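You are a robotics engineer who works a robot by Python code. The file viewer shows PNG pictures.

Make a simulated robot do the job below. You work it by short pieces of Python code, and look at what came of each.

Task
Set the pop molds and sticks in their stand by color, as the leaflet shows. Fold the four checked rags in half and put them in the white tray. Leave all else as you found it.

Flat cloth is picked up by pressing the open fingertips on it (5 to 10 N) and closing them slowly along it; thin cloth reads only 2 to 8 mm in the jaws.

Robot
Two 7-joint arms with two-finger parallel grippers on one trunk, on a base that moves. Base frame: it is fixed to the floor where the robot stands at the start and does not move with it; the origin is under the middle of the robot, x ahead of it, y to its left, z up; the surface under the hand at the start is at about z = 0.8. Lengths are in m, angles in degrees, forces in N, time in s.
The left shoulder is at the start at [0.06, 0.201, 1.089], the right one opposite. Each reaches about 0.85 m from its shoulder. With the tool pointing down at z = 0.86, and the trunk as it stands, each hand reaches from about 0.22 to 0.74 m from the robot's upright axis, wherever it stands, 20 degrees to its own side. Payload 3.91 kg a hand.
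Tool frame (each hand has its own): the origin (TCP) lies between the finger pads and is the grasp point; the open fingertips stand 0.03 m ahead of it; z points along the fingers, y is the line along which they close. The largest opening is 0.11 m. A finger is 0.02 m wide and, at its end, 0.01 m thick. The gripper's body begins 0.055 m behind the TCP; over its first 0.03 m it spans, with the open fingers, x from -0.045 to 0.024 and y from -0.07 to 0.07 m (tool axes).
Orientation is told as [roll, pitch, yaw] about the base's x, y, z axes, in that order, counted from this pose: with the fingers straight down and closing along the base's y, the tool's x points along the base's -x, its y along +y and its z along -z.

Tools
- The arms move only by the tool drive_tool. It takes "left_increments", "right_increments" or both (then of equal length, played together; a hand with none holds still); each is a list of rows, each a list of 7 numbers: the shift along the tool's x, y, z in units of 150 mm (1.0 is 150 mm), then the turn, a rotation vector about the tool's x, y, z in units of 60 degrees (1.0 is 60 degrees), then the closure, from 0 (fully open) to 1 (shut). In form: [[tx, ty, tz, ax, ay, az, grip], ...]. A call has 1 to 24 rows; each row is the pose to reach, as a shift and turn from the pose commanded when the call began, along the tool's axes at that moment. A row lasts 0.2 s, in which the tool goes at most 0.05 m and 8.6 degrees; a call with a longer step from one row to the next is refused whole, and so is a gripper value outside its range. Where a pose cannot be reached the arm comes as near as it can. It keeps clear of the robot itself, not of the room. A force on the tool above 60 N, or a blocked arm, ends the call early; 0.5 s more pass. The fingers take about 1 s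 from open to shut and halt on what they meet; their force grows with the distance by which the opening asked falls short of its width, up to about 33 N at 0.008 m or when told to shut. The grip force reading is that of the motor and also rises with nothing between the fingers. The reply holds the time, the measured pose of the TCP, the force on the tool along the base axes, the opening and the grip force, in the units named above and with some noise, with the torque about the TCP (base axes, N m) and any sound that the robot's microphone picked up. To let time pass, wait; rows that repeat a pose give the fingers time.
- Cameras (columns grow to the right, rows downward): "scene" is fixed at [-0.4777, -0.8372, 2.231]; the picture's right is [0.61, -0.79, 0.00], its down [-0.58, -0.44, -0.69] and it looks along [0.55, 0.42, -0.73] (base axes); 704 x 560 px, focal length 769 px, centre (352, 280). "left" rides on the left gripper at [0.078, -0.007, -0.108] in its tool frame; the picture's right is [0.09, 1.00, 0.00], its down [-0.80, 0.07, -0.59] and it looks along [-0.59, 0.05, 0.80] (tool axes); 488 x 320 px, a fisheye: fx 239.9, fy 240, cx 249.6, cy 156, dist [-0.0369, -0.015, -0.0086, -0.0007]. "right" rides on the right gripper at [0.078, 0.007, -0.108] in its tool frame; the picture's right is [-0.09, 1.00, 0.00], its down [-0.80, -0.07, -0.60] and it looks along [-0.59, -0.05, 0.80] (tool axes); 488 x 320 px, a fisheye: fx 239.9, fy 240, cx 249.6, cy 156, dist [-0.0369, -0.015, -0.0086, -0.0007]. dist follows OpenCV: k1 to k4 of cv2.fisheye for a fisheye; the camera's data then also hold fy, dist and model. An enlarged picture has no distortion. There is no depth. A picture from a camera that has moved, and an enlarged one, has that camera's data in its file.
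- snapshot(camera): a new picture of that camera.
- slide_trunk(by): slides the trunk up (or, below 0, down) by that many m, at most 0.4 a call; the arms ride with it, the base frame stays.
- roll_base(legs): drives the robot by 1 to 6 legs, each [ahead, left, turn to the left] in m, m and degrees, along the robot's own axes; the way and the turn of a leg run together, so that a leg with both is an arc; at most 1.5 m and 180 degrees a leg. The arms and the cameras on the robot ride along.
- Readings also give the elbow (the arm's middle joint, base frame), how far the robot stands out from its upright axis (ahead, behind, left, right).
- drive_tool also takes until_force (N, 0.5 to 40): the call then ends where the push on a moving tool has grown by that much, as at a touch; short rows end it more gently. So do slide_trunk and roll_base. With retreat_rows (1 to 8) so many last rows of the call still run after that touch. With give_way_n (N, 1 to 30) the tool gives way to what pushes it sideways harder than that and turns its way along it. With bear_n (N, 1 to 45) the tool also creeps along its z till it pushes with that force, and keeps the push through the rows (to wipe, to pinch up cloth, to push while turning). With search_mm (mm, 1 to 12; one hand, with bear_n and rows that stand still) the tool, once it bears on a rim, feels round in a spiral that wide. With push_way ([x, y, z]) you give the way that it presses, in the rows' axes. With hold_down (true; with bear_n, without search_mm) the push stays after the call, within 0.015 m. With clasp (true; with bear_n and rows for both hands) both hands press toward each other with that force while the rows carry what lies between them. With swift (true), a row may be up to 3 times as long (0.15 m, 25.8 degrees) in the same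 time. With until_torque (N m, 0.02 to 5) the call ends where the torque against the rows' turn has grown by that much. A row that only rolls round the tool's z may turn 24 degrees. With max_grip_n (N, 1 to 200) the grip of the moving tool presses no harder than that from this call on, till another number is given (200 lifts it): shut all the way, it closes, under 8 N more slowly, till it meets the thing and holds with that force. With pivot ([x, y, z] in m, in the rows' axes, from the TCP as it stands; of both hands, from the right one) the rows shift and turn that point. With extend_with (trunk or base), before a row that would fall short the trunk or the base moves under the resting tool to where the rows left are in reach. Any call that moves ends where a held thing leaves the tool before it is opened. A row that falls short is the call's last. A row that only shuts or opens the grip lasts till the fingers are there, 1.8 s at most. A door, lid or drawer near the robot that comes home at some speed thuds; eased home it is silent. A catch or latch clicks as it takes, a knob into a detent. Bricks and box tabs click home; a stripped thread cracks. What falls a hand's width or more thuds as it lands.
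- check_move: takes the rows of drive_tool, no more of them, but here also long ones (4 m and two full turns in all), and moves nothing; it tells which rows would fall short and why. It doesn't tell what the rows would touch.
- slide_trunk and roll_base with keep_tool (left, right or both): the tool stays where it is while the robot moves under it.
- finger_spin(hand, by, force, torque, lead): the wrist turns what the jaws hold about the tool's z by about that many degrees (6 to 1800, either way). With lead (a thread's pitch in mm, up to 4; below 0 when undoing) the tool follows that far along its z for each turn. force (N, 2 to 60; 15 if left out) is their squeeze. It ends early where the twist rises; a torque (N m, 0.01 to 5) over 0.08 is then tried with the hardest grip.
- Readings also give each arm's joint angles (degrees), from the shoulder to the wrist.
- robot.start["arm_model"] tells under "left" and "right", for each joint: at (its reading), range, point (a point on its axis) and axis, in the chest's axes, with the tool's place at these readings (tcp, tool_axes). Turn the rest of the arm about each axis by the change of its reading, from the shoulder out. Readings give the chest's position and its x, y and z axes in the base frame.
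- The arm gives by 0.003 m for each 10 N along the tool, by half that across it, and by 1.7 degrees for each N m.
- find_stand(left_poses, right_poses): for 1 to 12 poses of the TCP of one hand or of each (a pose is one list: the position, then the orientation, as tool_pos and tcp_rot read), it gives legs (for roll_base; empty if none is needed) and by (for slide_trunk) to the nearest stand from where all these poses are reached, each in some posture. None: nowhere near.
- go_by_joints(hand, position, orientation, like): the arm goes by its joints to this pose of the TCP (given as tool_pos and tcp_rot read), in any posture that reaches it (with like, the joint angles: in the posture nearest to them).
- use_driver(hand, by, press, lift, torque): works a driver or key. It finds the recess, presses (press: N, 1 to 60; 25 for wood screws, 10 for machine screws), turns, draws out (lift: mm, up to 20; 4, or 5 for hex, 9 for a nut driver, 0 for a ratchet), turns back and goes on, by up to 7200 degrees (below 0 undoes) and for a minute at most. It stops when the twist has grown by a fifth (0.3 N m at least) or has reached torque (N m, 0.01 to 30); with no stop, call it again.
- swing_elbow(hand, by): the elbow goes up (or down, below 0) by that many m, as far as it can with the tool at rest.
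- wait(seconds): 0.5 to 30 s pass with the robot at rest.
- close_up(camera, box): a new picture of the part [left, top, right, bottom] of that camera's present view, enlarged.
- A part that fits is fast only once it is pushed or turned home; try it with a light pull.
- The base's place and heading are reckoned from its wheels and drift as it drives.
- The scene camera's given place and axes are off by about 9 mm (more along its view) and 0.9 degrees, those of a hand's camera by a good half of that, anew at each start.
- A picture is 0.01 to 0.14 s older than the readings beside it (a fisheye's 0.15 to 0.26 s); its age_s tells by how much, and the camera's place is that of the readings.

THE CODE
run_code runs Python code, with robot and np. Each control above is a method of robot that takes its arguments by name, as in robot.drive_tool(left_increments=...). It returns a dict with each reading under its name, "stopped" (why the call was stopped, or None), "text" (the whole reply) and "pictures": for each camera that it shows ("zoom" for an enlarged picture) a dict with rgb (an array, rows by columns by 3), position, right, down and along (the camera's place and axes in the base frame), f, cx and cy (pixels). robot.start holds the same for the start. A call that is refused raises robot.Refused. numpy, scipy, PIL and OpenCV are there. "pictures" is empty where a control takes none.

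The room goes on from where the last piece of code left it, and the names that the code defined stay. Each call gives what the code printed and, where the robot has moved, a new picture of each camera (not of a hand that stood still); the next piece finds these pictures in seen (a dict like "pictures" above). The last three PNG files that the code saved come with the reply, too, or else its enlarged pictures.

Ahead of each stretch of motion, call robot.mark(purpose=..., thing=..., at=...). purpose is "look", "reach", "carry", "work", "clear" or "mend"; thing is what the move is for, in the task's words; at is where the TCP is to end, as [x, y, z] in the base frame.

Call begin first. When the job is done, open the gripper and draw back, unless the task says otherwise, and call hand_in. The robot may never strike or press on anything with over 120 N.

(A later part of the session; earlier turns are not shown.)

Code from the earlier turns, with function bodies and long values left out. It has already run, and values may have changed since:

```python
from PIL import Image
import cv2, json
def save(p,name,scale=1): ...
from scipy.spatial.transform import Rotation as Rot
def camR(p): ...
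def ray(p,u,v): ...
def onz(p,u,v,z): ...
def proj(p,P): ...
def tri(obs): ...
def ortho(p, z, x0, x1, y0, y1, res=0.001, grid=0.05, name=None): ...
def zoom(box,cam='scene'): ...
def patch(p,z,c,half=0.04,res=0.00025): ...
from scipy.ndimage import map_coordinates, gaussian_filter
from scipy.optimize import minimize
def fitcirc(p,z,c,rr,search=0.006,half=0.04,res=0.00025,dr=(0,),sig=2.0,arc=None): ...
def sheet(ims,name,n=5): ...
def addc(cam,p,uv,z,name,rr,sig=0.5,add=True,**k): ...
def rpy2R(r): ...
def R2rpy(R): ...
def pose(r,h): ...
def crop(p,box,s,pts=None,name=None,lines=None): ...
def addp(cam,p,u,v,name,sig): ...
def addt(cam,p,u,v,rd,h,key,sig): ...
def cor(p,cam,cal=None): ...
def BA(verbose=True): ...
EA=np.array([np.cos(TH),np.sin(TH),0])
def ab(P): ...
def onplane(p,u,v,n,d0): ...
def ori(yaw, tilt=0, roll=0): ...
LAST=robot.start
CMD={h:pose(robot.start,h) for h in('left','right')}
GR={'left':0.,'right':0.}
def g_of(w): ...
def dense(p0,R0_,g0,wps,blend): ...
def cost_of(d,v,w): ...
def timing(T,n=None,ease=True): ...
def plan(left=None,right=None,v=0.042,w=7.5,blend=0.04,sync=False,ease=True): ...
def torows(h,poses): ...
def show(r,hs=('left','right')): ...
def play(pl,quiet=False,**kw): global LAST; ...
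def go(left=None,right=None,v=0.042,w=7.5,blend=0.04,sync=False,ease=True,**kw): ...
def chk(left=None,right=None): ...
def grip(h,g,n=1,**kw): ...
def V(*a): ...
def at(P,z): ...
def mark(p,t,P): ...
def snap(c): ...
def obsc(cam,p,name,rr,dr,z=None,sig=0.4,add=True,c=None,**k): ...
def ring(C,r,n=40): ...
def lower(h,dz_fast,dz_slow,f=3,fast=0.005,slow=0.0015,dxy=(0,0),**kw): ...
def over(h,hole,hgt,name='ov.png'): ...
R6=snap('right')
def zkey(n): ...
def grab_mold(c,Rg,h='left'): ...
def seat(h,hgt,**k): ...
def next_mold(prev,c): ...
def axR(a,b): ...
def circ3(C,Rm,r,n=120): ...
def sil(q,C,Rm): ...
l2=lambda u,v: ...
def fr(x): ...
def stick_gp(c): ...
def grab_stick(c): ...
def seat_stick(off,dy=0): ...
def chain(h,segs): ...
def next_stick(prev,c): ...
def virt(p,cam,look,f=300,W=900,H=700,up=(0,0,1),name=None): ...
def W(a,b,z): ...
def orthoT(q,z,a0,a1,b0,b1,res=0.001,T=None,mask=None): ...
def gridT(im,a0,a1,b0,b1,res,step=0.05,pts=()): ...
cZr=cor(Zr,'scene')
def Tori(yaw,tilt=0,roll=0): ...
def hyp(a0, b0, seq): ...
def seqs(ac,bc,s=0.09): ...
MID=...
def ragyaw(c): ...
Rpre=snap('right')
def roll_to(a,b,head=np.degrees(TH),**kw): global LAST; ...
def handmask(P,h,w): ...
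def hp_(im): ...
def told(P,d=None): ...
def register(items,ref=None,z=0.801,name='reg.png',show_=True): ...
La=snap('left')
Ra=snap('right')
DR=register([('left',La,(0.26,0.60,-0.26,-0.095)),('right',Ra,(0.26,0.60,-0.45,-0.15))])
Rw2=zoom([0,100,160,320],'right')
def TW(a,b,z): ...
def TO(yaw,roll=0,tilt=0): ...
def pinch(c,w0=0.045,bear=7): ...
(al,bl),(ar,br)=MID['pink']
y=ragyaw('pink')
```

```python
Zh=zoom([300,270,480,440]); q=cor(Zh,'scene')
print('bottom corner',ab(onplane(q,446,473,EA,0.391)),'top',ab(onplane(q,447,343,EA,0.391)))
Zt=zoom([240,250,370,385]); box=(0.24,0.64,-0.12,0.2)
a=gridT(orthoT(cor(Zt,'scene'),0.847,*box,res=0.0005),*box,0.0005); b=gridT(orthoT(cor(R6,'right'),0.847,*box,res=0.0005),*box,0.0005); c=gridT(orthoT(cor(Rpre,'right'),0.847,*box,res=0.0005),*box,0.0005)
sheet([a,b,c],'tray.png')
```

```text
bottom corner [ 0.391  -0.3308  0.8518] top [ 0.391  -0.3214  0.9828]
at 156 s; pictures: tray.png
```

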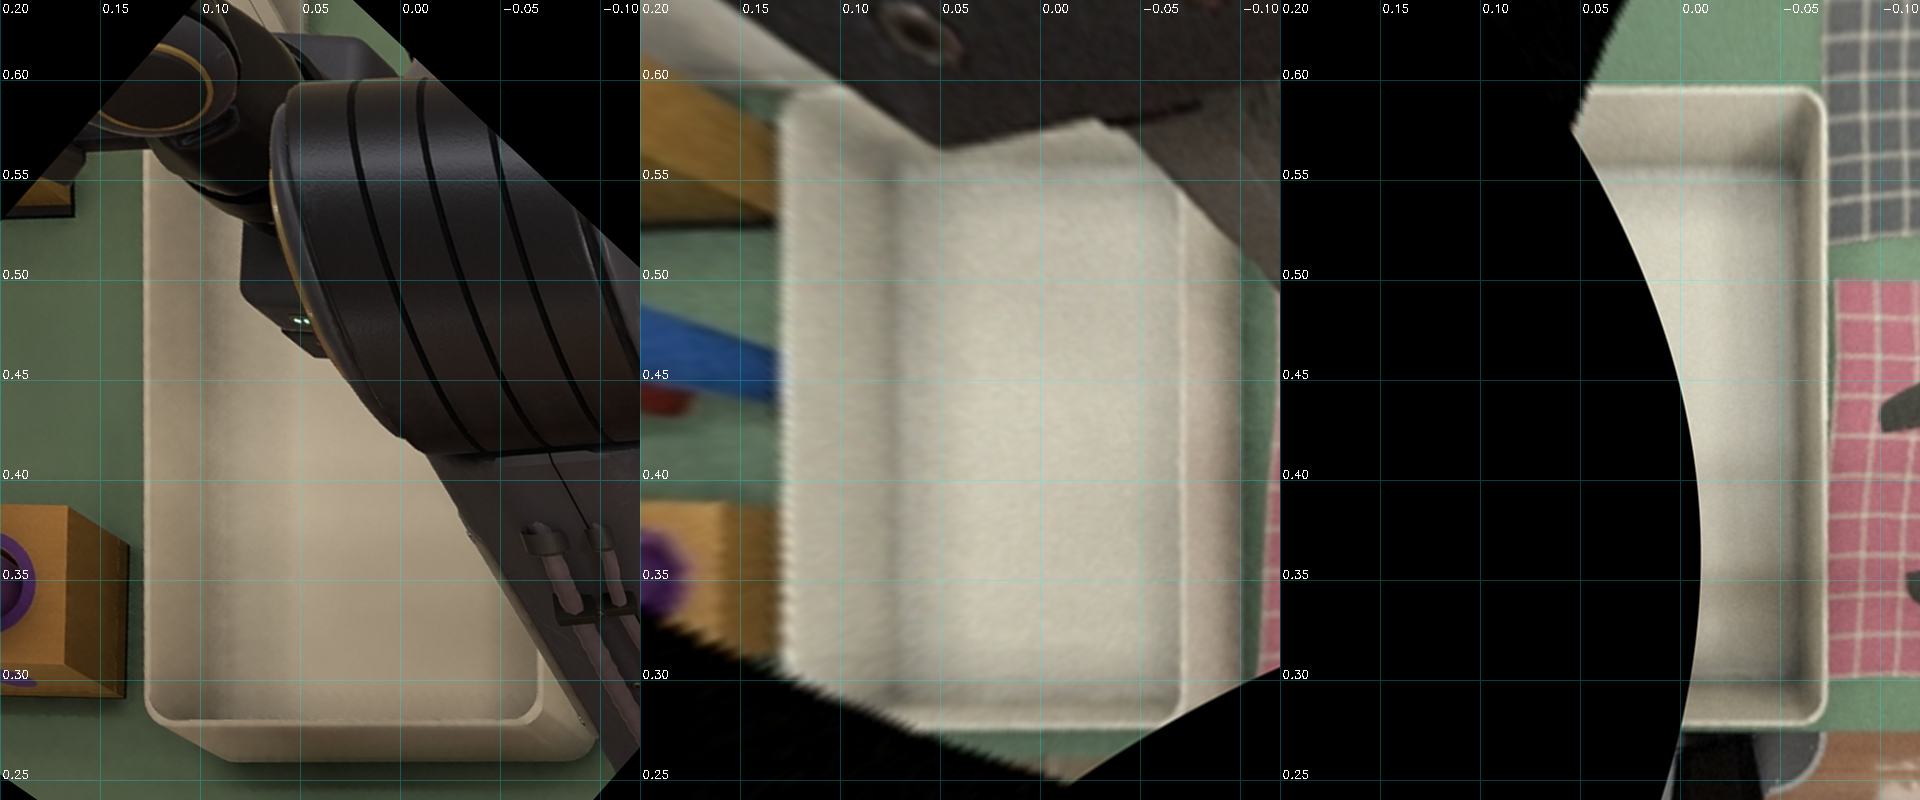

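```python
AT=0.437
def pair(a,b,ztip,yaw,roll=0,s=0.09,g=None):
    # both hands about a common middle; tips at height ztip; yaw -90 = side by side, 0 = left near, right far
    R=TO(yaw,roll); c=TW(a,b,ztip); x=R[:,0]
    return (c+s*x-0.03*R[:,2],R,g),(c-s*x-0.03*R[:,2],R,g)
def both(ps,**kw):
    kw.setdefault('sync',True); return plan(left=[p[0]+p[2:] for p in ps],right=[p[1]+p[2:] for p in ps],**kw)
def cat(*makers):
    c0,g0=dict(CMD),dict(GR); out={'left':[],'right':[]}
    for m in makers:
        pl=m()
        for h in pl: out[h]+=pl[h]; CMD[h]=pl[h][-1][:2]; GR[h]=pl[h][-1][2]
    CMD.update(c0);GR.update(g0); return out
def mid(c): (al,bl),(ar,br)=MID[c]; return (al+ar)/2,(bl+br)/2
def carry_wps(ac,bc,y,bt,ztip=0.99,n=12,z0=None):
    ps=[]
    for f in np.linspace(0,1,n+1)[1:]:
        z=ztip if z0 is None else z0+(ztip-z0)*min(1,f*5)
        ps.append(pair(ac+(AT-ac)*f,bc+(bt-bc)*f,z,y*(1-f))+(0.01,))
    return ps
ac,bc=mid('pink')
pl=both(carry_wps(ac,bc,y,0.096,z0=0.97)+[pair(AT,0.098,0.94,0)],v=0.03,w=6.5)
print(len(pl['left']),[round(np.linalg.norm(l[0]-r_[0]),4) for l,r_ in zip(pl['left'],pl['right'])])
print(robot.check_move(**{h+'_increments':torows(h,pl[h][:24]) for h in pl})['text'])
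mark('carry','pink checked rag',pair(AT,-0.015,0.816,0,15)[0][0])
r=play(pl)
save(snap('left'),'l.png',2); save(snap('right'),'r.png',2); save(zoom([240,230,410,400]),'z.png')
```

```text
18 [np.float64(0.1798), np.float64(0.1796), np.float64(0.1794), np.float64(0.1795), np.float64(0.1795), np.float64(0.1796), np.float64(0.1796), np.float64(0.1797), np.float64(0.1797), np.float64(0.1796), np.float64(0.1796), np.float64(0.1796), np.float64(0.1797), np.float64(0.1797), np.float64(0.1796), np.float64(0.18), np.float64(0.18), np.float64(0.18)]
every row is in reach
t 159.6 stopped None
  left [0.3593 0.0192 0.9673] [0.0, 0.4, -12.5] F [1.5, -0.4, 0.2] w 0.0023 gf 33.4 elb [0.188, 0.149, 1.4] q [9.7, 10.1, 10.0, 131.5, -32.6, 43.8, 25.0]
  right [ 0.5361 -0.0199  0.9686] [0.2, 0.0, -12.8] F [-1.7, -0.3, -0.1] w 0.0023 gf 33.0 elb [0.296, -0.217, 1.226] q [-43.1, 79.5, 7.4, 35.7, -21.4, 80.3, 52.2]
  | left joints allow a turn about the tool's z of: [230.0, -150.0] | right joints allow a turn about the tool's z of: [130.0, -230.0]
at 160 s; pictures: scene, right, left, l.png, r.png, z.png
```

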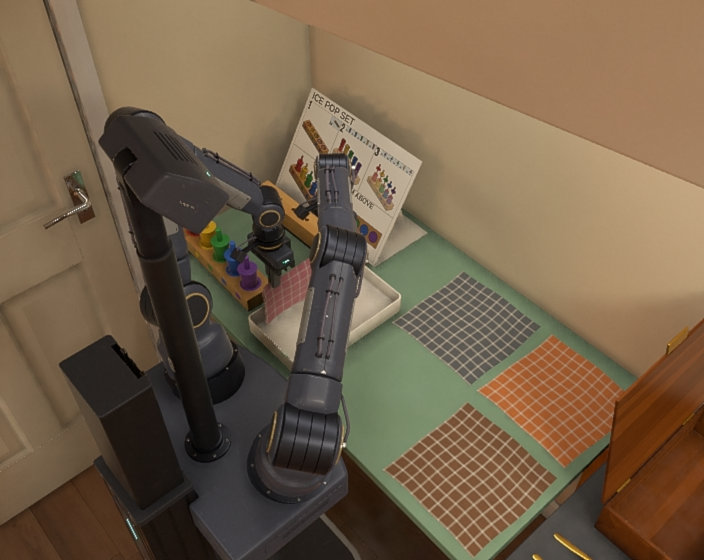

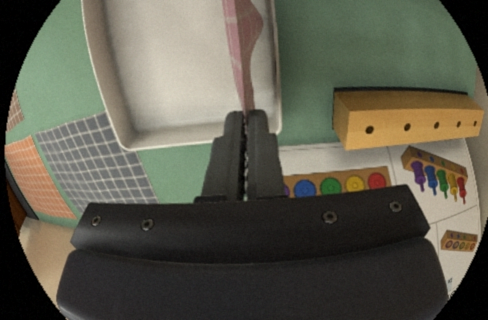

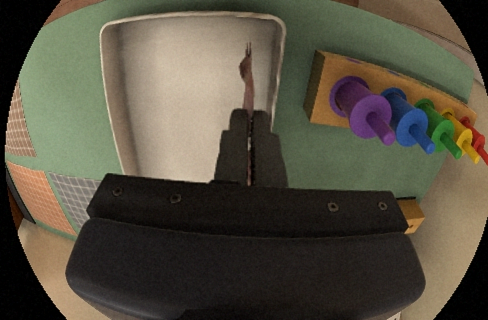

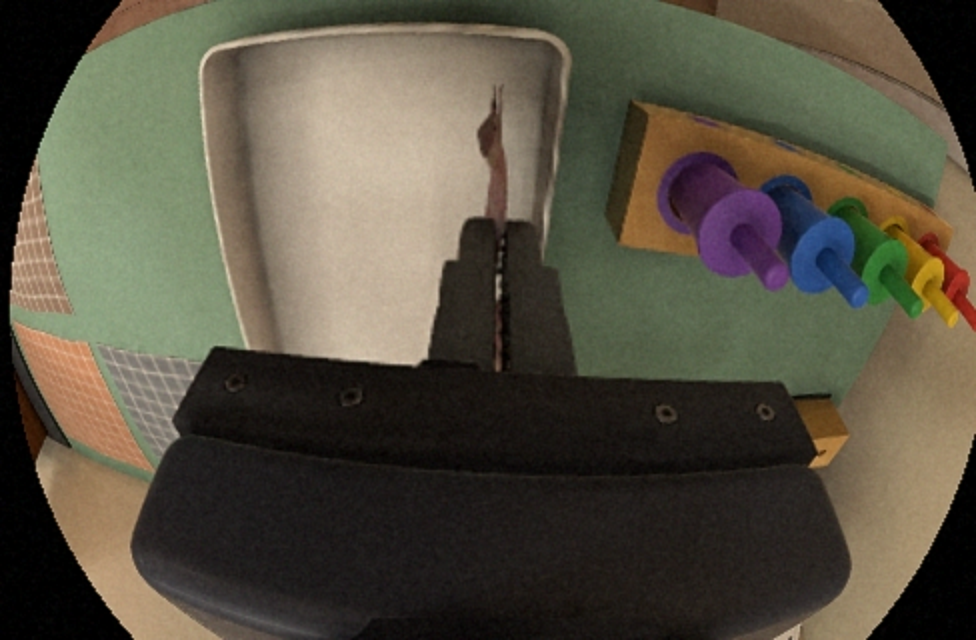

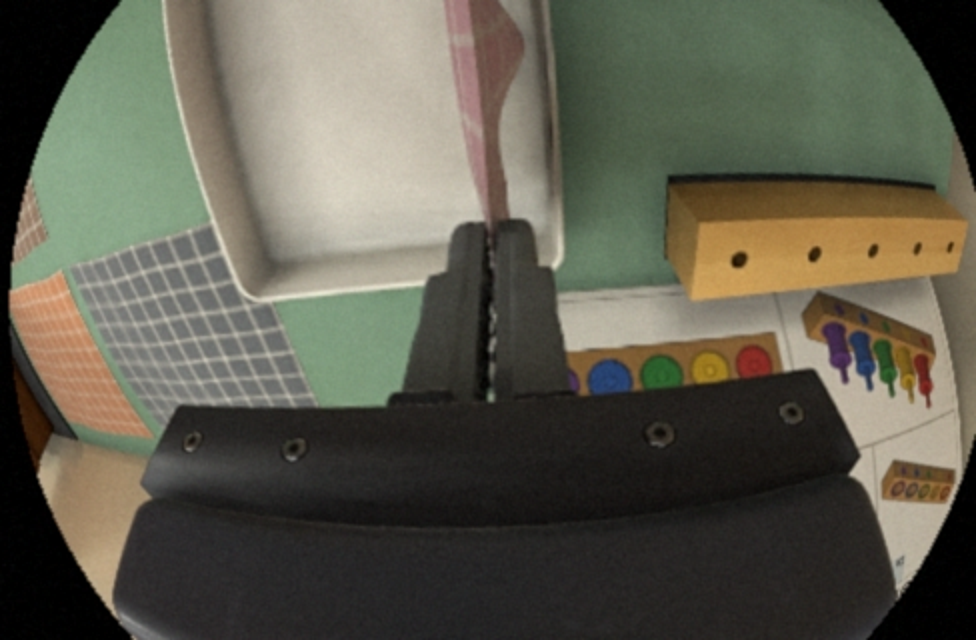

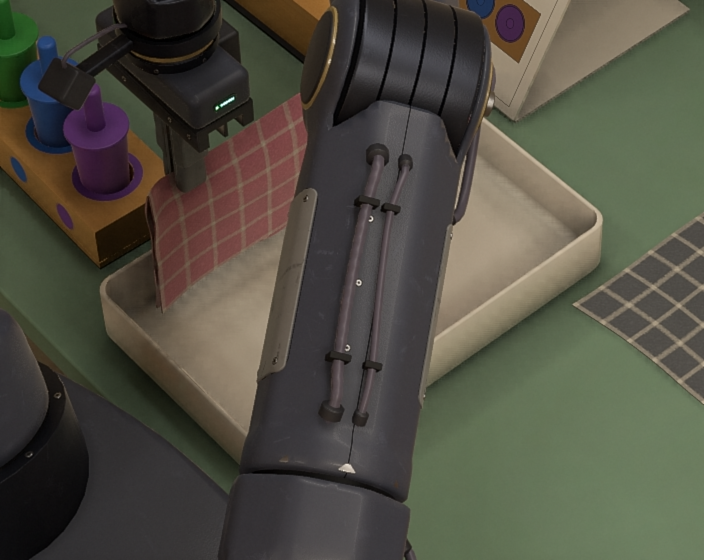

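```python
def lay_wps(zf,b1=0.098,b2=-0.02,roll=15):
    s=np.sign(b2-b1)
    return [pair(AT,b1+s*0.010,zf+0.112,0,roll*0.3)+(0.01,),pair(AT,b1+s*0.070,zf+0.055,0,roll*0.8)+(0.03,),pair(AT,b2,zf+0.012,0,roll)]
pl=both(lay_wps(0.804),v=0.014)
print(robot.check_move(**{h+'_increments':torows(h,pl[h][:24]) for h in pl})['text'])
r=play(pl)
save(snap('left'),'l.png',2); save(snap('right'),'r.png',2); save(zoom([240,230,410,400]),'z.png')
```

```text
every row is in reach
t 163.6 stopped None
  left [ 0.3323 -0.1036  0.8432] [15.1, -0.1, -12.3] F [0.7, -0.5, 0.4] w 0.0023 gf 32.7 elb [0.339, -0.025, 1.325] q [-21.1, 50.4, 4.9, 126.3, -64.4, 40.0, 88.1]
  right [ 0.5084 -0.1438  0.8432] [15.1, -0.3, -12.6] F [-1.0, -0.1, 0.0] w 0.0023 gf 32.7 elb [0.318, -0.353, 1.246] q [-21.2, 68.4, 10.0, 78.5, -23.4, 37.5, 44.3]
  | left joints allow a turn about the tool's z of: [270.0, -200.0] | right joints allow a turn about the tool's z of: [170.0, -240.0]
at 164 s; pictures: scene, right, left, l.png, r.png, z.png
```

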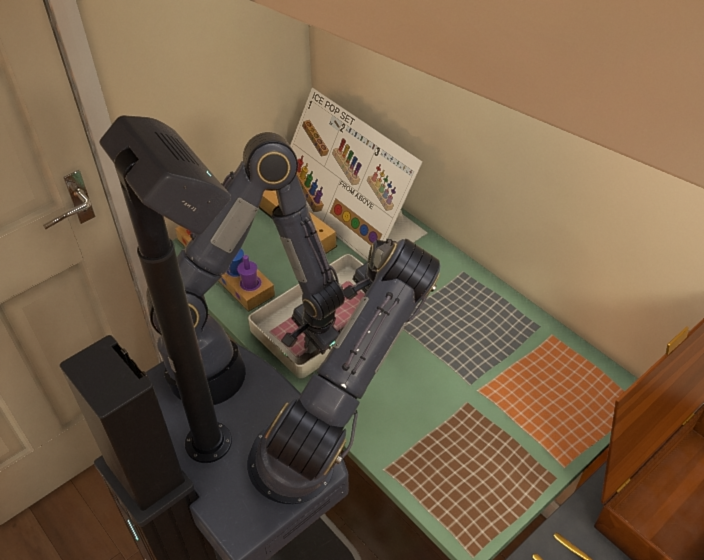

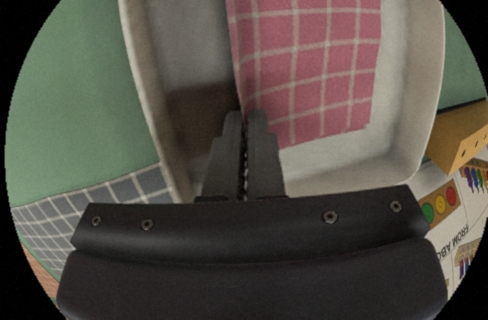

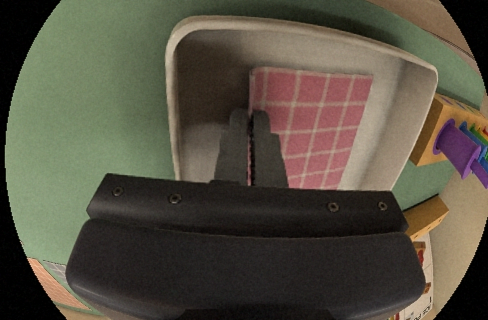

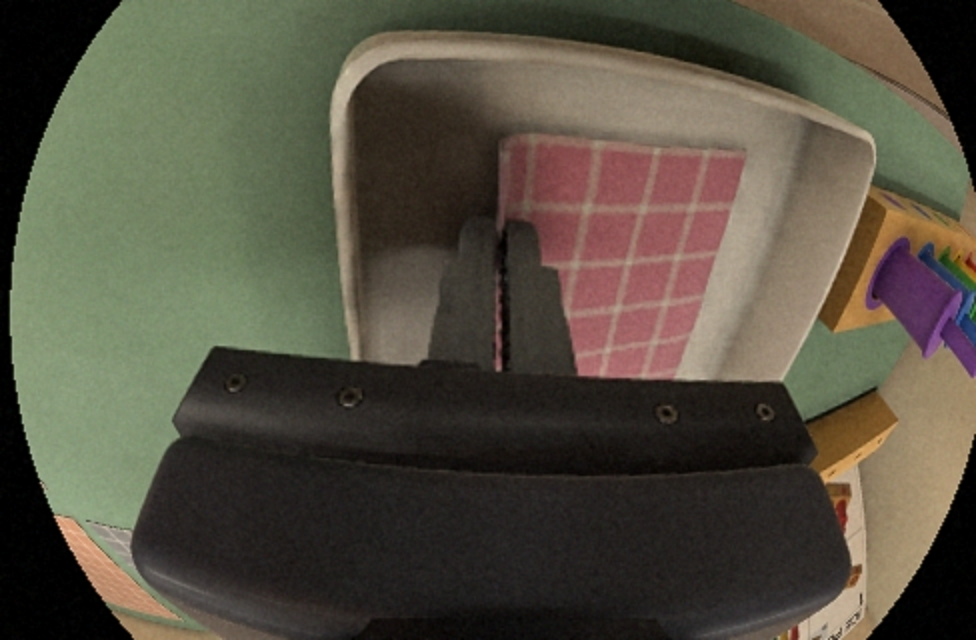

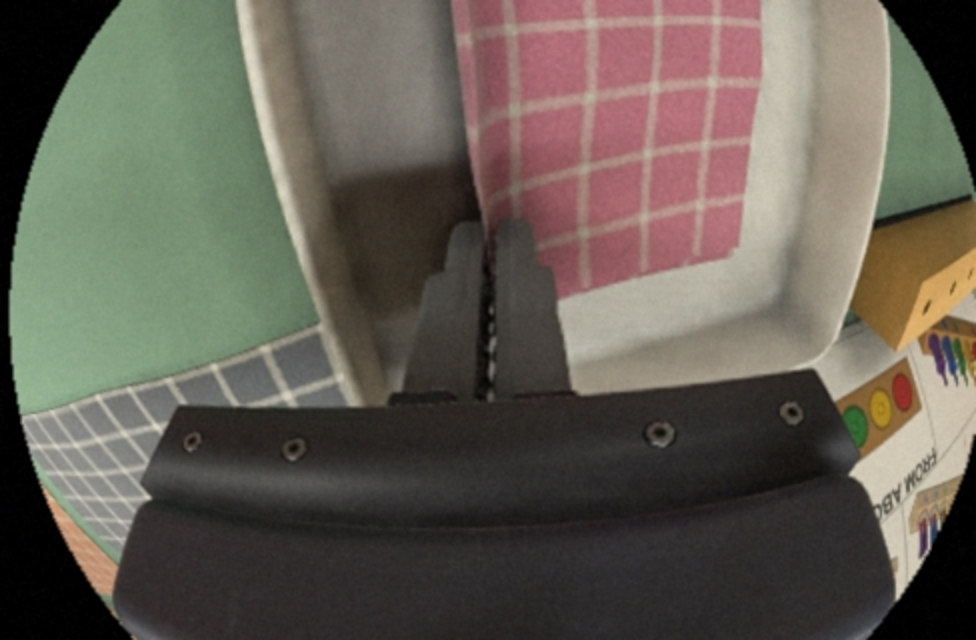

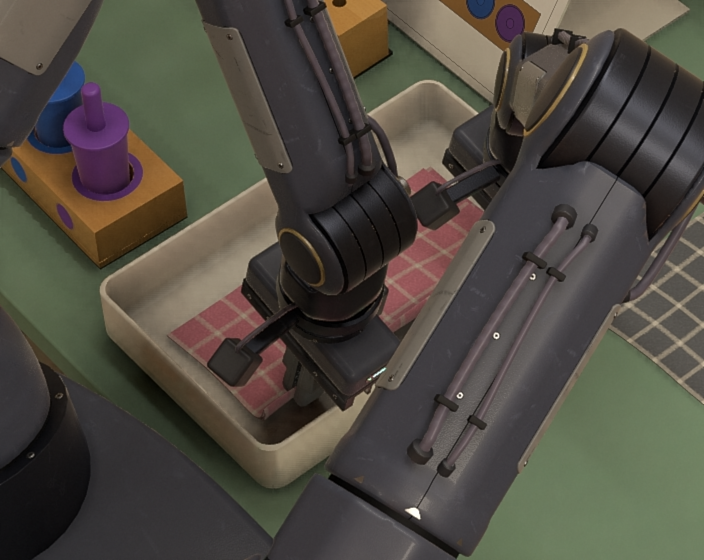

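```python
def release(zf,b2=-0.02,roll=15):
    play({h:[(*CMD[h],g_of(0.02))]*2 for h in('left','right')},quiet=True)
    s=-np.sign(roll)
    return [pair(AT,b2+s*0.014,zf+0.034,0,roll)+(0.01,),pair(AT,b2+s*0.022,zf+0.075,0,roll*0.7,g=g_of(0.025))+(0.02,)]
mark('clear','pink checked rag',pair(AT,-0.05,0.92,0,5)[0][0])
ps=release(0.804)
r=play(both(ps+[pair(AT,-0.05,0.92,0,5,g=g_of(0.035))],v=0.02))
Lb=snap('left');Rb=snap('right')
save(Lb,'l.png',2); save(Rb,'r.png',2); save(zoom([240,230,410,400]),'z.png')
```

```text
t 167.3 stopped None
  left [ 0.327  -0.1289  0.9474] [5.1, 0.0, -12.3] F [-0.2, 0.1, 0.0] w 0.0361 gf 0.1 elb [0.281, 0.065, 1.378] q [-13.7, 30.6, 20.0, 126.6, -43.8, 48.5, 68.9]
  right [ 0.5032 -0.1676  0.9488] [5.0, -0.4, -12.7] F [0.2, -0.5, 0.0] w 0.0331 gf 0.2 elb [0.277, -0.346, 1.308] q [-27.9, 57.4, 7.5, 76.5, -23.3, 56.5, 47.2]
  | left joints allow a turn about the tool's z of: [260.0, -200.0] | right joints allow a turn about the tool's z of: [160.0, -240.0]
at 167 s; pictures: scene, right, left, l.png, r.png, z.png
```

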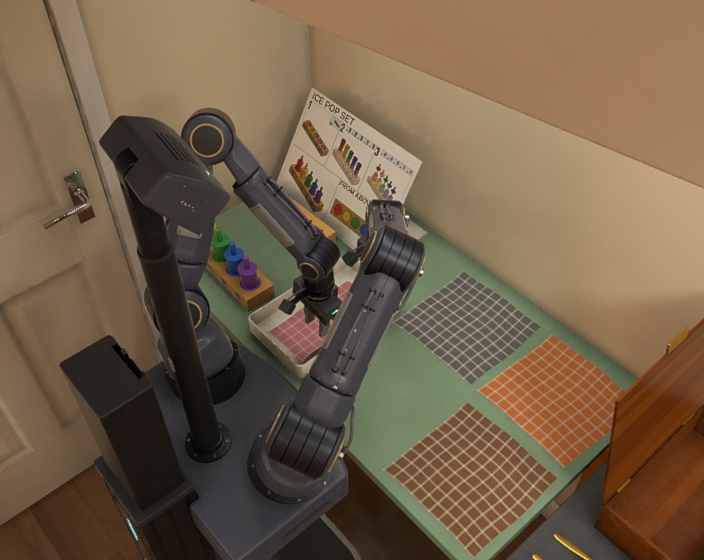

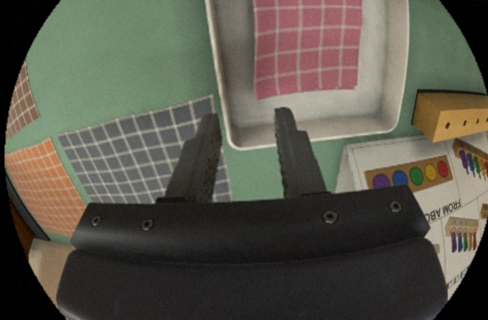

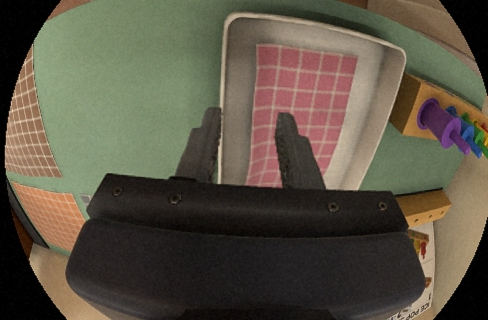

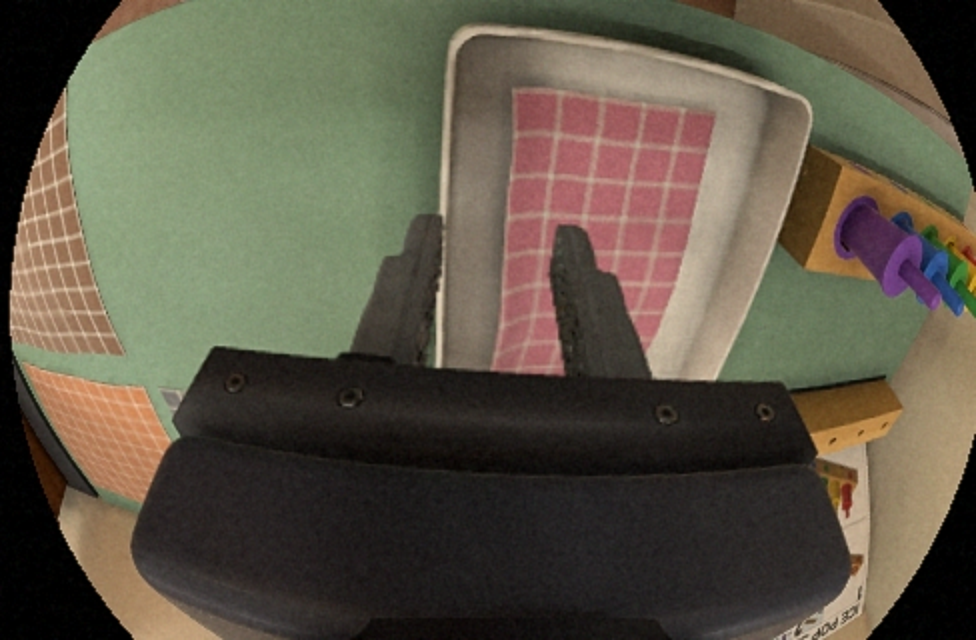

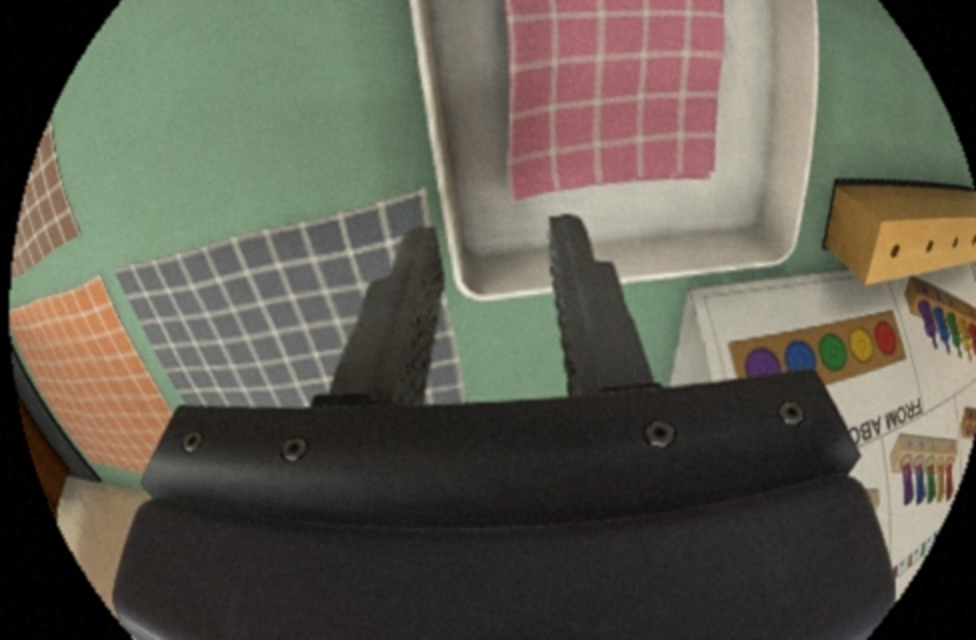

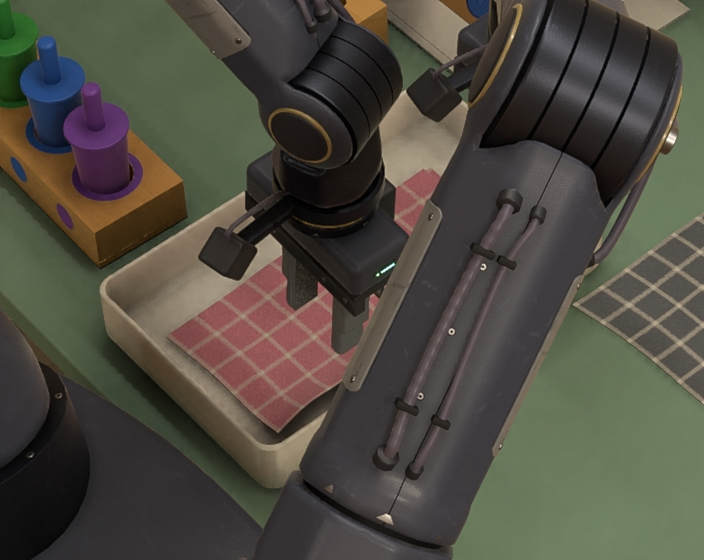

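```python
d=register([('right',Rb,(0.54,0.70,-0.34,-0.10))],show_=False)
def swing_wps(c,a1,b1,z1,roll1,ztip=0.89,n=10,w0=0.045):
    ac,bc=mid(c); y=ragyaw(c)
    return [pair(a1+(ac-a1)*f,b1+(bc-b1)*f,z1+(ztip-z1)*f,y*f,roll1*(1-f),g=g_of(0.035+(w0-0.035)*min(1,f*3)))+(0.02,) for f in np.linspace(0,1,n+1)[1:]]
def down_wp(c,w0=0.045): ac,bc=mid(c); return pair(ac,bc,0.807,ragyaw(c),g=g_of(w0))
def close_on(w0=0.045,bear=7):
    gs=[g_of(w0)]*4+[g_of(w) for w in np.linspace(w0,0.014,6)[1:]]+[1.0]*3
    return play({h:[(*CMD[h],g) for g in gs] for h in('left','right')},bear_n=bear)
pl=both(swing_wps('gray',AT,-0.05,0.92,5,ztip=0.875)+[down_wp('gray')],v=0.036,w=7.5)
print(len(pl['left']),ab(pl['left'][-1][0]),ab(pl['right'][-1][0]))
c=robot.check_move(**{h+'_increments':torows(h,pl[h][:24]) for h in pl})['text']; print(c); assert c.startswith('every')
mark('reach','gray checked rag',pl['left'][-1][0])
r=play(pl); assert not r['bad']
mark('work','gray checked rag',pl['left'][-1][0]-V(0,0,0.005))
r=close_on()
Zt=zoom([240,250,410,385]); save(Zt,'z.png')
```

```text
drift mm [ 0.218  -3.0857] deg -0.20966656856579077 corr 0.9412250518798828
16 [ 0.6767 -0.127   0.837 ] [ 0.6784 -0.3069  0.837 ]
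every row is in reach
t 171.1 stopped None
  left [ 0.6355 -0.2656  0.8334] [-0.1, 0.1, -101.3] F [-0.2, -0.2, 0.2] w 0.0441 gf 0.1 elb [0.428, -0.048, 1.131] q [-5.0, 84.6, 32.5, 39.1, -55.6, 73.2, -54.4]
  right [ 0.5993 -0.4425  0.8358] [0.1, 0.1, -101.6] F [0.1, -0.4, 0.0] w 0.0441 gf 0.1 elb [0.329, -0.418, 1.204] q [-7.6, 71.9, -13.9, 51.0, -8.0, 58.7, 96.4]
  | left joints allow a turn about the tool's z of: [120.0, -240.0] | right joints allow a turn about the tool's z of: [90.0, -290.0]
t 179.7 stopped None
  left [ 0.6355 -0.2657  0.8313] [0.3, -0.1, -101.1] F [1.1, -0.9, 7.9] w 0.0023 gf 33.1 elb [0.428, -0.047, 1.13] q [-4.8, 84.7, 32.2, 39.3, -55.5, 72.4, -54.3]
  right [ 0.5993 -0.4428  0.8316] [0.0, -0.2, -101.7] F [-2.6, -0.8, 5.7] w 0.0046 gf 4.2 elb [0.331, -0.417, 1.199] q [-7.5, 72.8, -14.1, 50.2, -7.9, 58.8, 96.5]
  | left joints allow a turn about the tool's z of: [120.0, -240.0] | right joints allow a turn about the tool's z of: [90.0, -290.0]
at 180 s; pictures: scene, right, left, z.png
```

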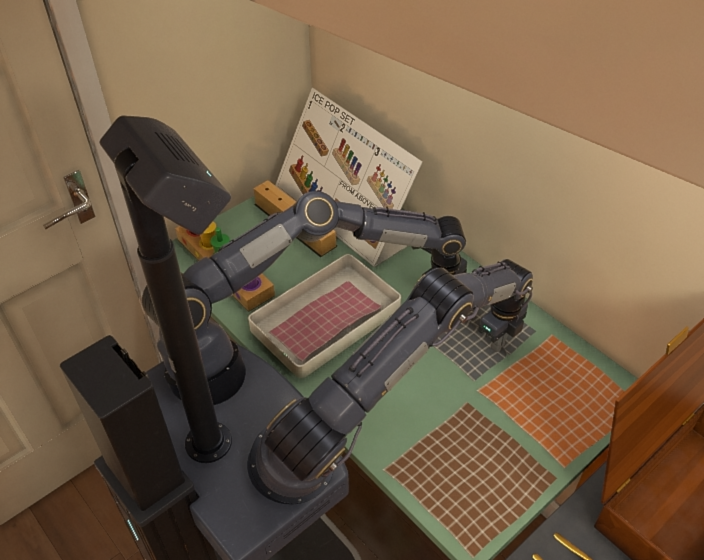

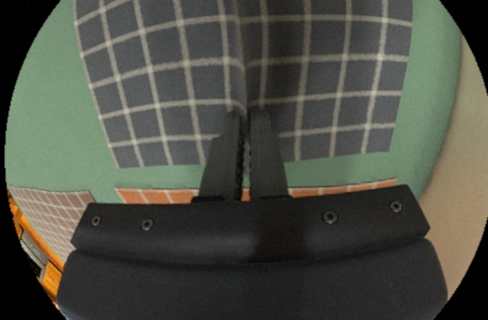

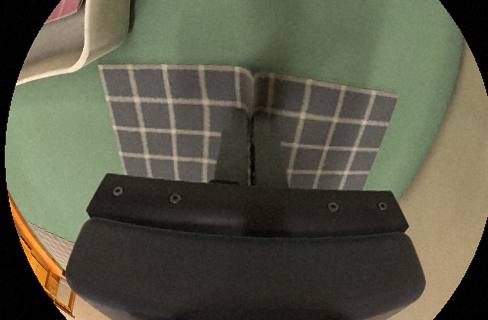

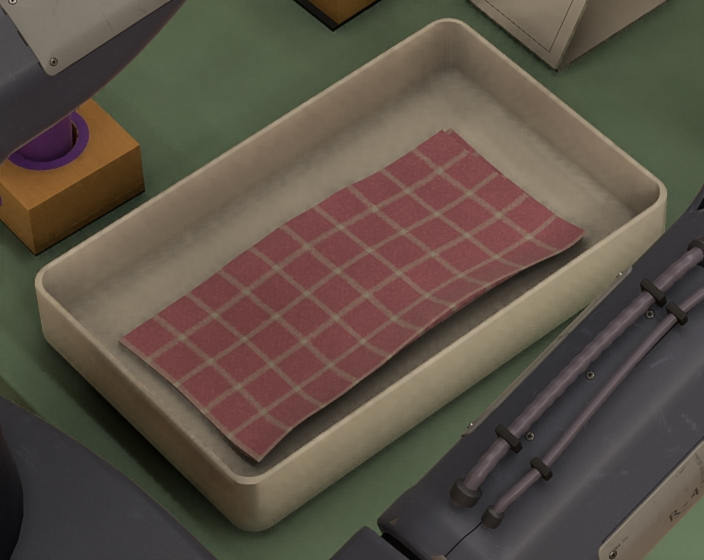

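```python
print(r['text'])
w=robot.wait(seconds=0.5); show(w)
crop(snap('right'),(170,40,330,200),5,name='r.png');
```

```text
clock: 179.7
left_tool_pos: [0.6355, -0.2657, 0.8313]
left_tcp_rot: [0.3, -0.1, -101.1]
left_force: [1.1, -0.9, 7.9]
left_mean force: [0.51, -0.79, 6.78]
left_torque: [0.05, -0.07, 0.01]
left_gripper_width: 0.0023
left_gripper_force: 33.1
left_joint angles: [-4.8, 84.7, 32.2, 39.3, -55.5, 72.4, -54.3]
left_elbow: [0.428, -0.047, 1.13]
right_tool_pos: [0.5993, -0.4428, 0.8316]
right_tcp_rot: [0.0, -0.2, -101.7]
right_force: [-2.6, -0.8, 5.7]
right_mean force: [-2.19, -0.54, 6.68]
right_torque: [0.06, 0.06, -0.01]
right_gripper_width: 0.0046
right_gripper_force: 4.2
right_joint angles: [-7.5, 72.8, -14.1, 50.2, -7.9, 58.8, 96.5]
right_elbow: [0.331, -0.417, 1.199]
left joints allow a turn about the tool's z of: [120.0, -240.0]
right joints allow a turn about the tool's z of: [90.0, -290.0]
trunk travel left (down, up): [-0.535, 0.055]
robot x, y, heading: [-0.0009, -0.1434, -12.6]
stands out: [0.7, 0.29, 0.29, 0.29]
chest position: [0.0045, -0.144, 1.0907]
chest axes: [[0.9766, -0.215, -0.0021], [0.215, 0.9766, 0.0002], [0.002, -0.0007, 1.0]]
t 180.2 stopped None
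  left [ 0.6355 -0.2657  0.8313] [0.3, -0.1, -101.1] F [1.2, -0.9, 6.9] w 0.0023 gf 32.5 elb [0.428, -0.047, 1.13] q [-4.8, 84.7, 32.2, 39.3, -55.5, 72.4, -54.3]
  right [ 0.5993 -0.4428  0.8316] [0.0, -0.2, -101.7] F [-2.9, -0.8, 6.3] w 0.0046 gf 4.3 elb [0.331, -0.417, 1.199] q [-7.5, 72.7, -14.1, 50.2, -7.9, 58.8, 96.5]
at 180 s; pictures: scene, r.png
```

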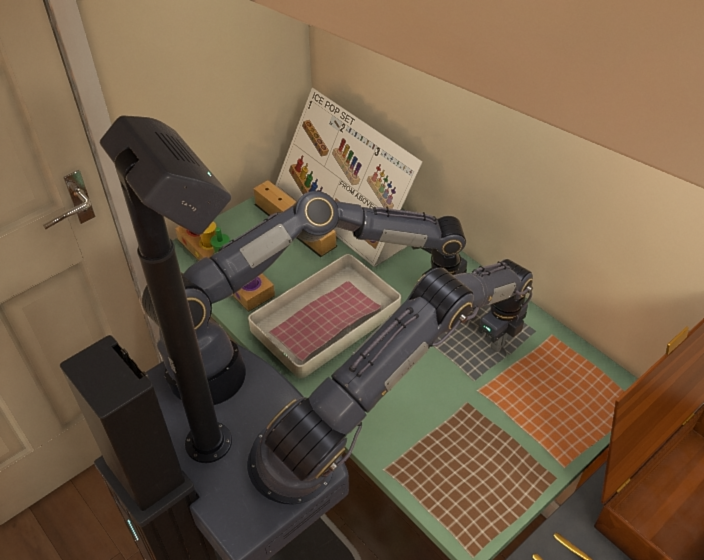

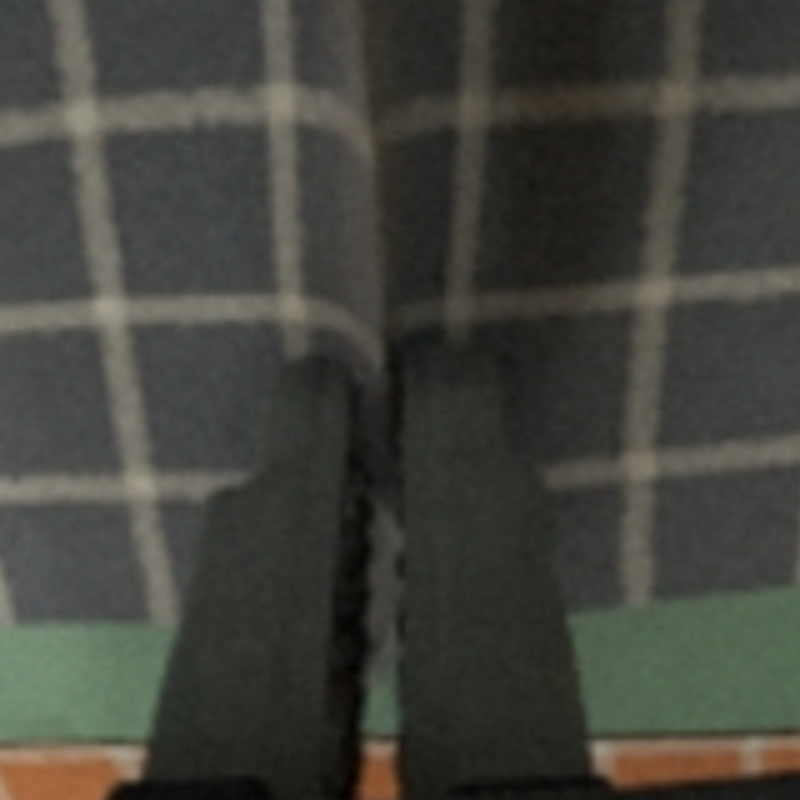

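```python
r=grip('right',1.0,n=2,max_grip_n=200)
```

```text
t 180.7 stopped None
  right [ 0.5993 -0.4428  0.8316] [0.0, -0.2, -101.7] F [-2.9, -0.8, 6.2] w 0.0046 gf 4.8 elb [0.331, -0.417, 1.2] q [-7.5, 72.7, -14.1, 50.2, -7.9, 58.8, 96.5]
  | right joints allow a turn about the tool's z of: [90.0, -290.0]
at 181 s; pictures: scene
```

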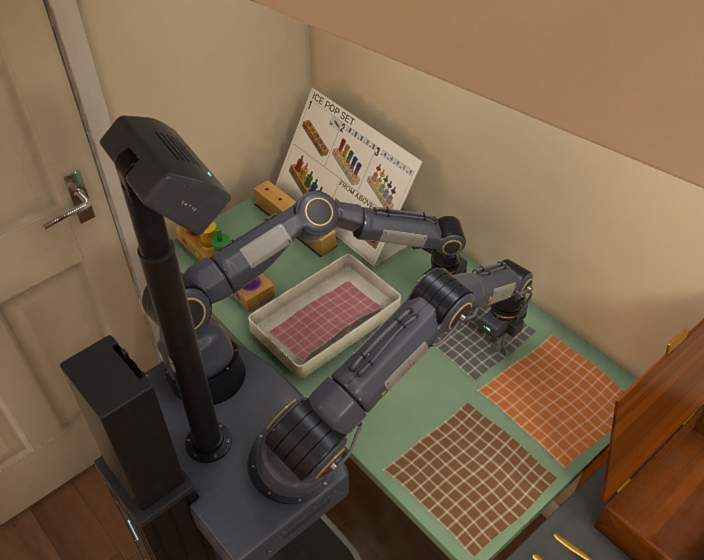

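```python
mark('mend','gray checked rag',CMD['right'][0])
r=play({'right':[(*CMD['right'],g) for g in (g_of(0.013),1.0,1.0,1.0)]})
crop(snap('right'),(170,40,330,200),5,name='r.png');
```

```text
t 183.1 stopped None
  right [ 0.5994 -0.4431  0.8318] [-0.2, -0.1, -101.7] F [-0.4, -0.8, 1.3] w 0.0023 gf 32.9 elb [0.331, -0.417, 1.199] q [-7.4, 72.8, -14.1, 50.0, -7.8, 59.1, 96.4]
  | right joints allow a turn about the tool's z of: [90.0, -290.0]
at 183 s; pictures: scene, r.png
```

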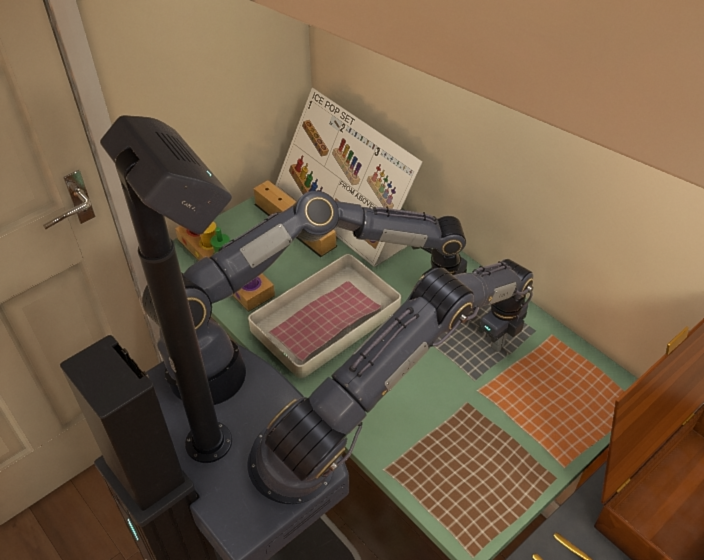

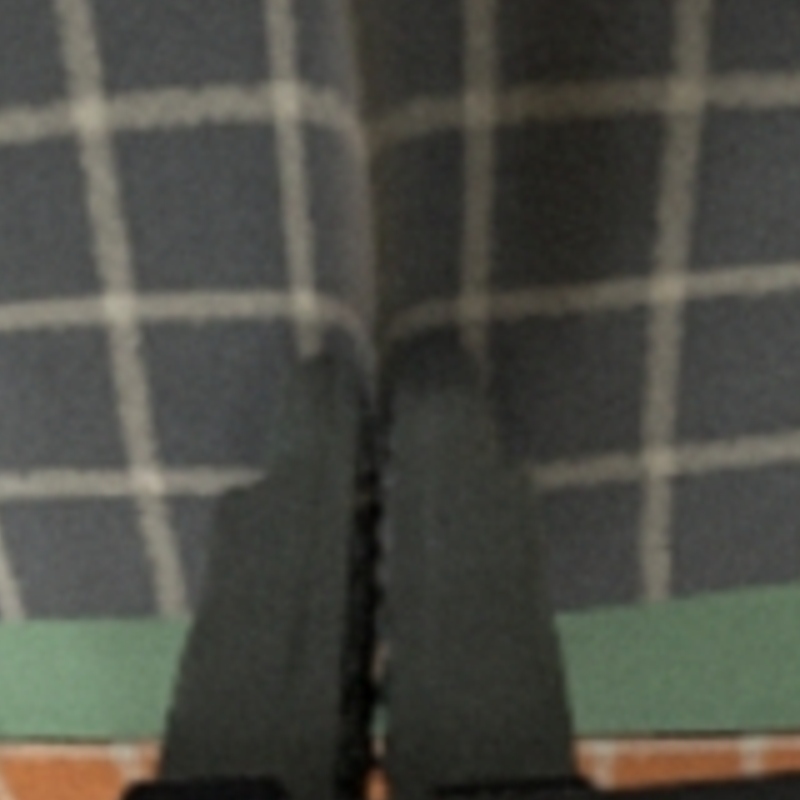

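```python
def lift_carry(c,ztop=0.99,b1=0.098,zend=0.945):
    ac,bc=mid(c); y=ragyaw(c)
    return cat(lambda:both([pair(ac,bc,0.815,y)],v=0.007,ease=False),
               lambda:both([pair(ac,bc,0.92,y)],v=0.022,ease=False),
               lambda:both([pair(ac,bc,ztop,y)+(0.03,)]+carry_wps(ac,bc,y,b1-0.002,ztip=ztop,n=8)+[pair(AT,b1,zend,0)],v=0.03,w=6.5))
def chkpl(pl):
    n=len(pl['left']); idx=np.unique(np.linspace(0,n-1,min(n,24)).round().astype(int))
    c=robot.check_move(**{h+'_increments':torows(h,[pl[h][i] for i in idx]) for h in pl})['text']; print(n,'rows:',c); return c.startswith('every')
pl=lift_carry('gray')
for i in range(0,len(pl['left']),2): print(ab(pl['left'][i][0]),ab(pl['right'][i][0]),round(np.linalg.norm(pl['left'][i][0]-pl['right'][i][0]),4))
assert chkpl(pl)
mark('work','gray checked rag',pl['left'][9][0])
r=play({h:pl[h][:9] for h in pl}); assert not r['bad'] and min(r['left_gripper_force'],r['right_gripper_force'])>20
mark('carry','gray checked rag',pair(AT,-0.02,0.82,0,15)[0][0])
r=play({h:pl[h][9:] for h in pl})
save(zoom([240,230,410,400]),'z.png')
```

```text
[ 0.6769 -0.1268  0.8381] [ 0.6786 -0.3071  0.8383] 0.1804
[ 0.6767 -0.127   0.866 ] [ 0.6784 -0.3069  0.866 ] 0.18
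[ 0.6767 -0.127   0.908 ] [ 0.6784 -0.3069  0.908 ] 0.18
[ 0.6767 -0.127   0.95  ] [ 0.6784 -0.3069  0.95  ] 0.18
[ 0.6767 -0.1269  0.9915] [ 0.6784 -0.3069  0.9915] 0.18
[ 0.646  -0.1032  1.02  ] [ 0.6703 -0.2808  1.02  ] 0.1792
[ 0.5999 -0.0693  1.02  ] [ 0.6575 -0.239   1.02  ] 0.1792
[ 0.5526 -0.037   1.02  ] [ 0.6429 -0.1918  1.02  ] 0.1792
[ 0.5049 -0.0063  1.02  ] [ 0.6257 -0.1389  1.02  ] 0.1794
[0.4613 0.0205 1.02  ] [ 0.6065 -0.0849  1.02  ] 0.1794
[0.4227 0.0438 1.02  ] [ 0.5855 -0.0317  1.02  ] 0.1794
[0.3885 0.0649 1.02  ] [0.5624 0.0208 1.02  ] 0.1794
[0.3584 0.0846 1.02  ] [0.5372 0.0722 1.02  ] 0.1793
[0.3482 0.0928 0.9864] [0.5282 0.0916 0.9864] 0.18
28 rows: every row is in reach
t 186.0 stopped None
  left [ 0.6348 -0.2652  0.9875] [-0.2, 0.2, -101.6] F [-0.4, -0.4, 0.1] w 0.0023 gf 32.7 elb [0.409, -0.047, 1.207] q [-10.5, 72.3, 33.3, 35.8, -49.9, 87.8, -57.2]
  right [ 0.5984 -0.4422  0.9886] [0.1, 0.3, -101.7] F [0.0, -0.3, 0.1] w 0.0023 gf 33.1 elb [0.294, -0.413, 1.276] q [-12.8, 59.2, -14.8, 48.3, -7.3, 75.0, 96.1]
  | left joints allow a turn about the tool's z of: [110.0, -240.0] | right joints allow a turn about the tool's z of: [90.0, -280.0]
t 190.9 stopped None
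  left [0.3615 0.0202 0.9742] [0.0, 0.6, -12.9] F [-0.4, -0.2, 0.0] w 0.0023 gf 32.5 elb [0.186, 0.161, 1.396] q [22.1, 10.0, 23.7, 130.5, -34.0, 46.8, 25.9]
  right [ 0.5348 -0.0212  0.9729] [0.2, -0.1, -12.5] F [0.3, -0.4, 0.1] w 0.0023 gf 32.8 elb [0.29, -0.213, 1.233] q [-44.5, 78.6, 2.8, 36.5, -16.9, 79.7, 50.7]
  | left joints allow a turn about the tool's z of: [230.0, -150.0] | right joints allow a turn about the tool's z of: [130.0, -230.0]
at 191 s; pictures: scene, right, left, z.png
```

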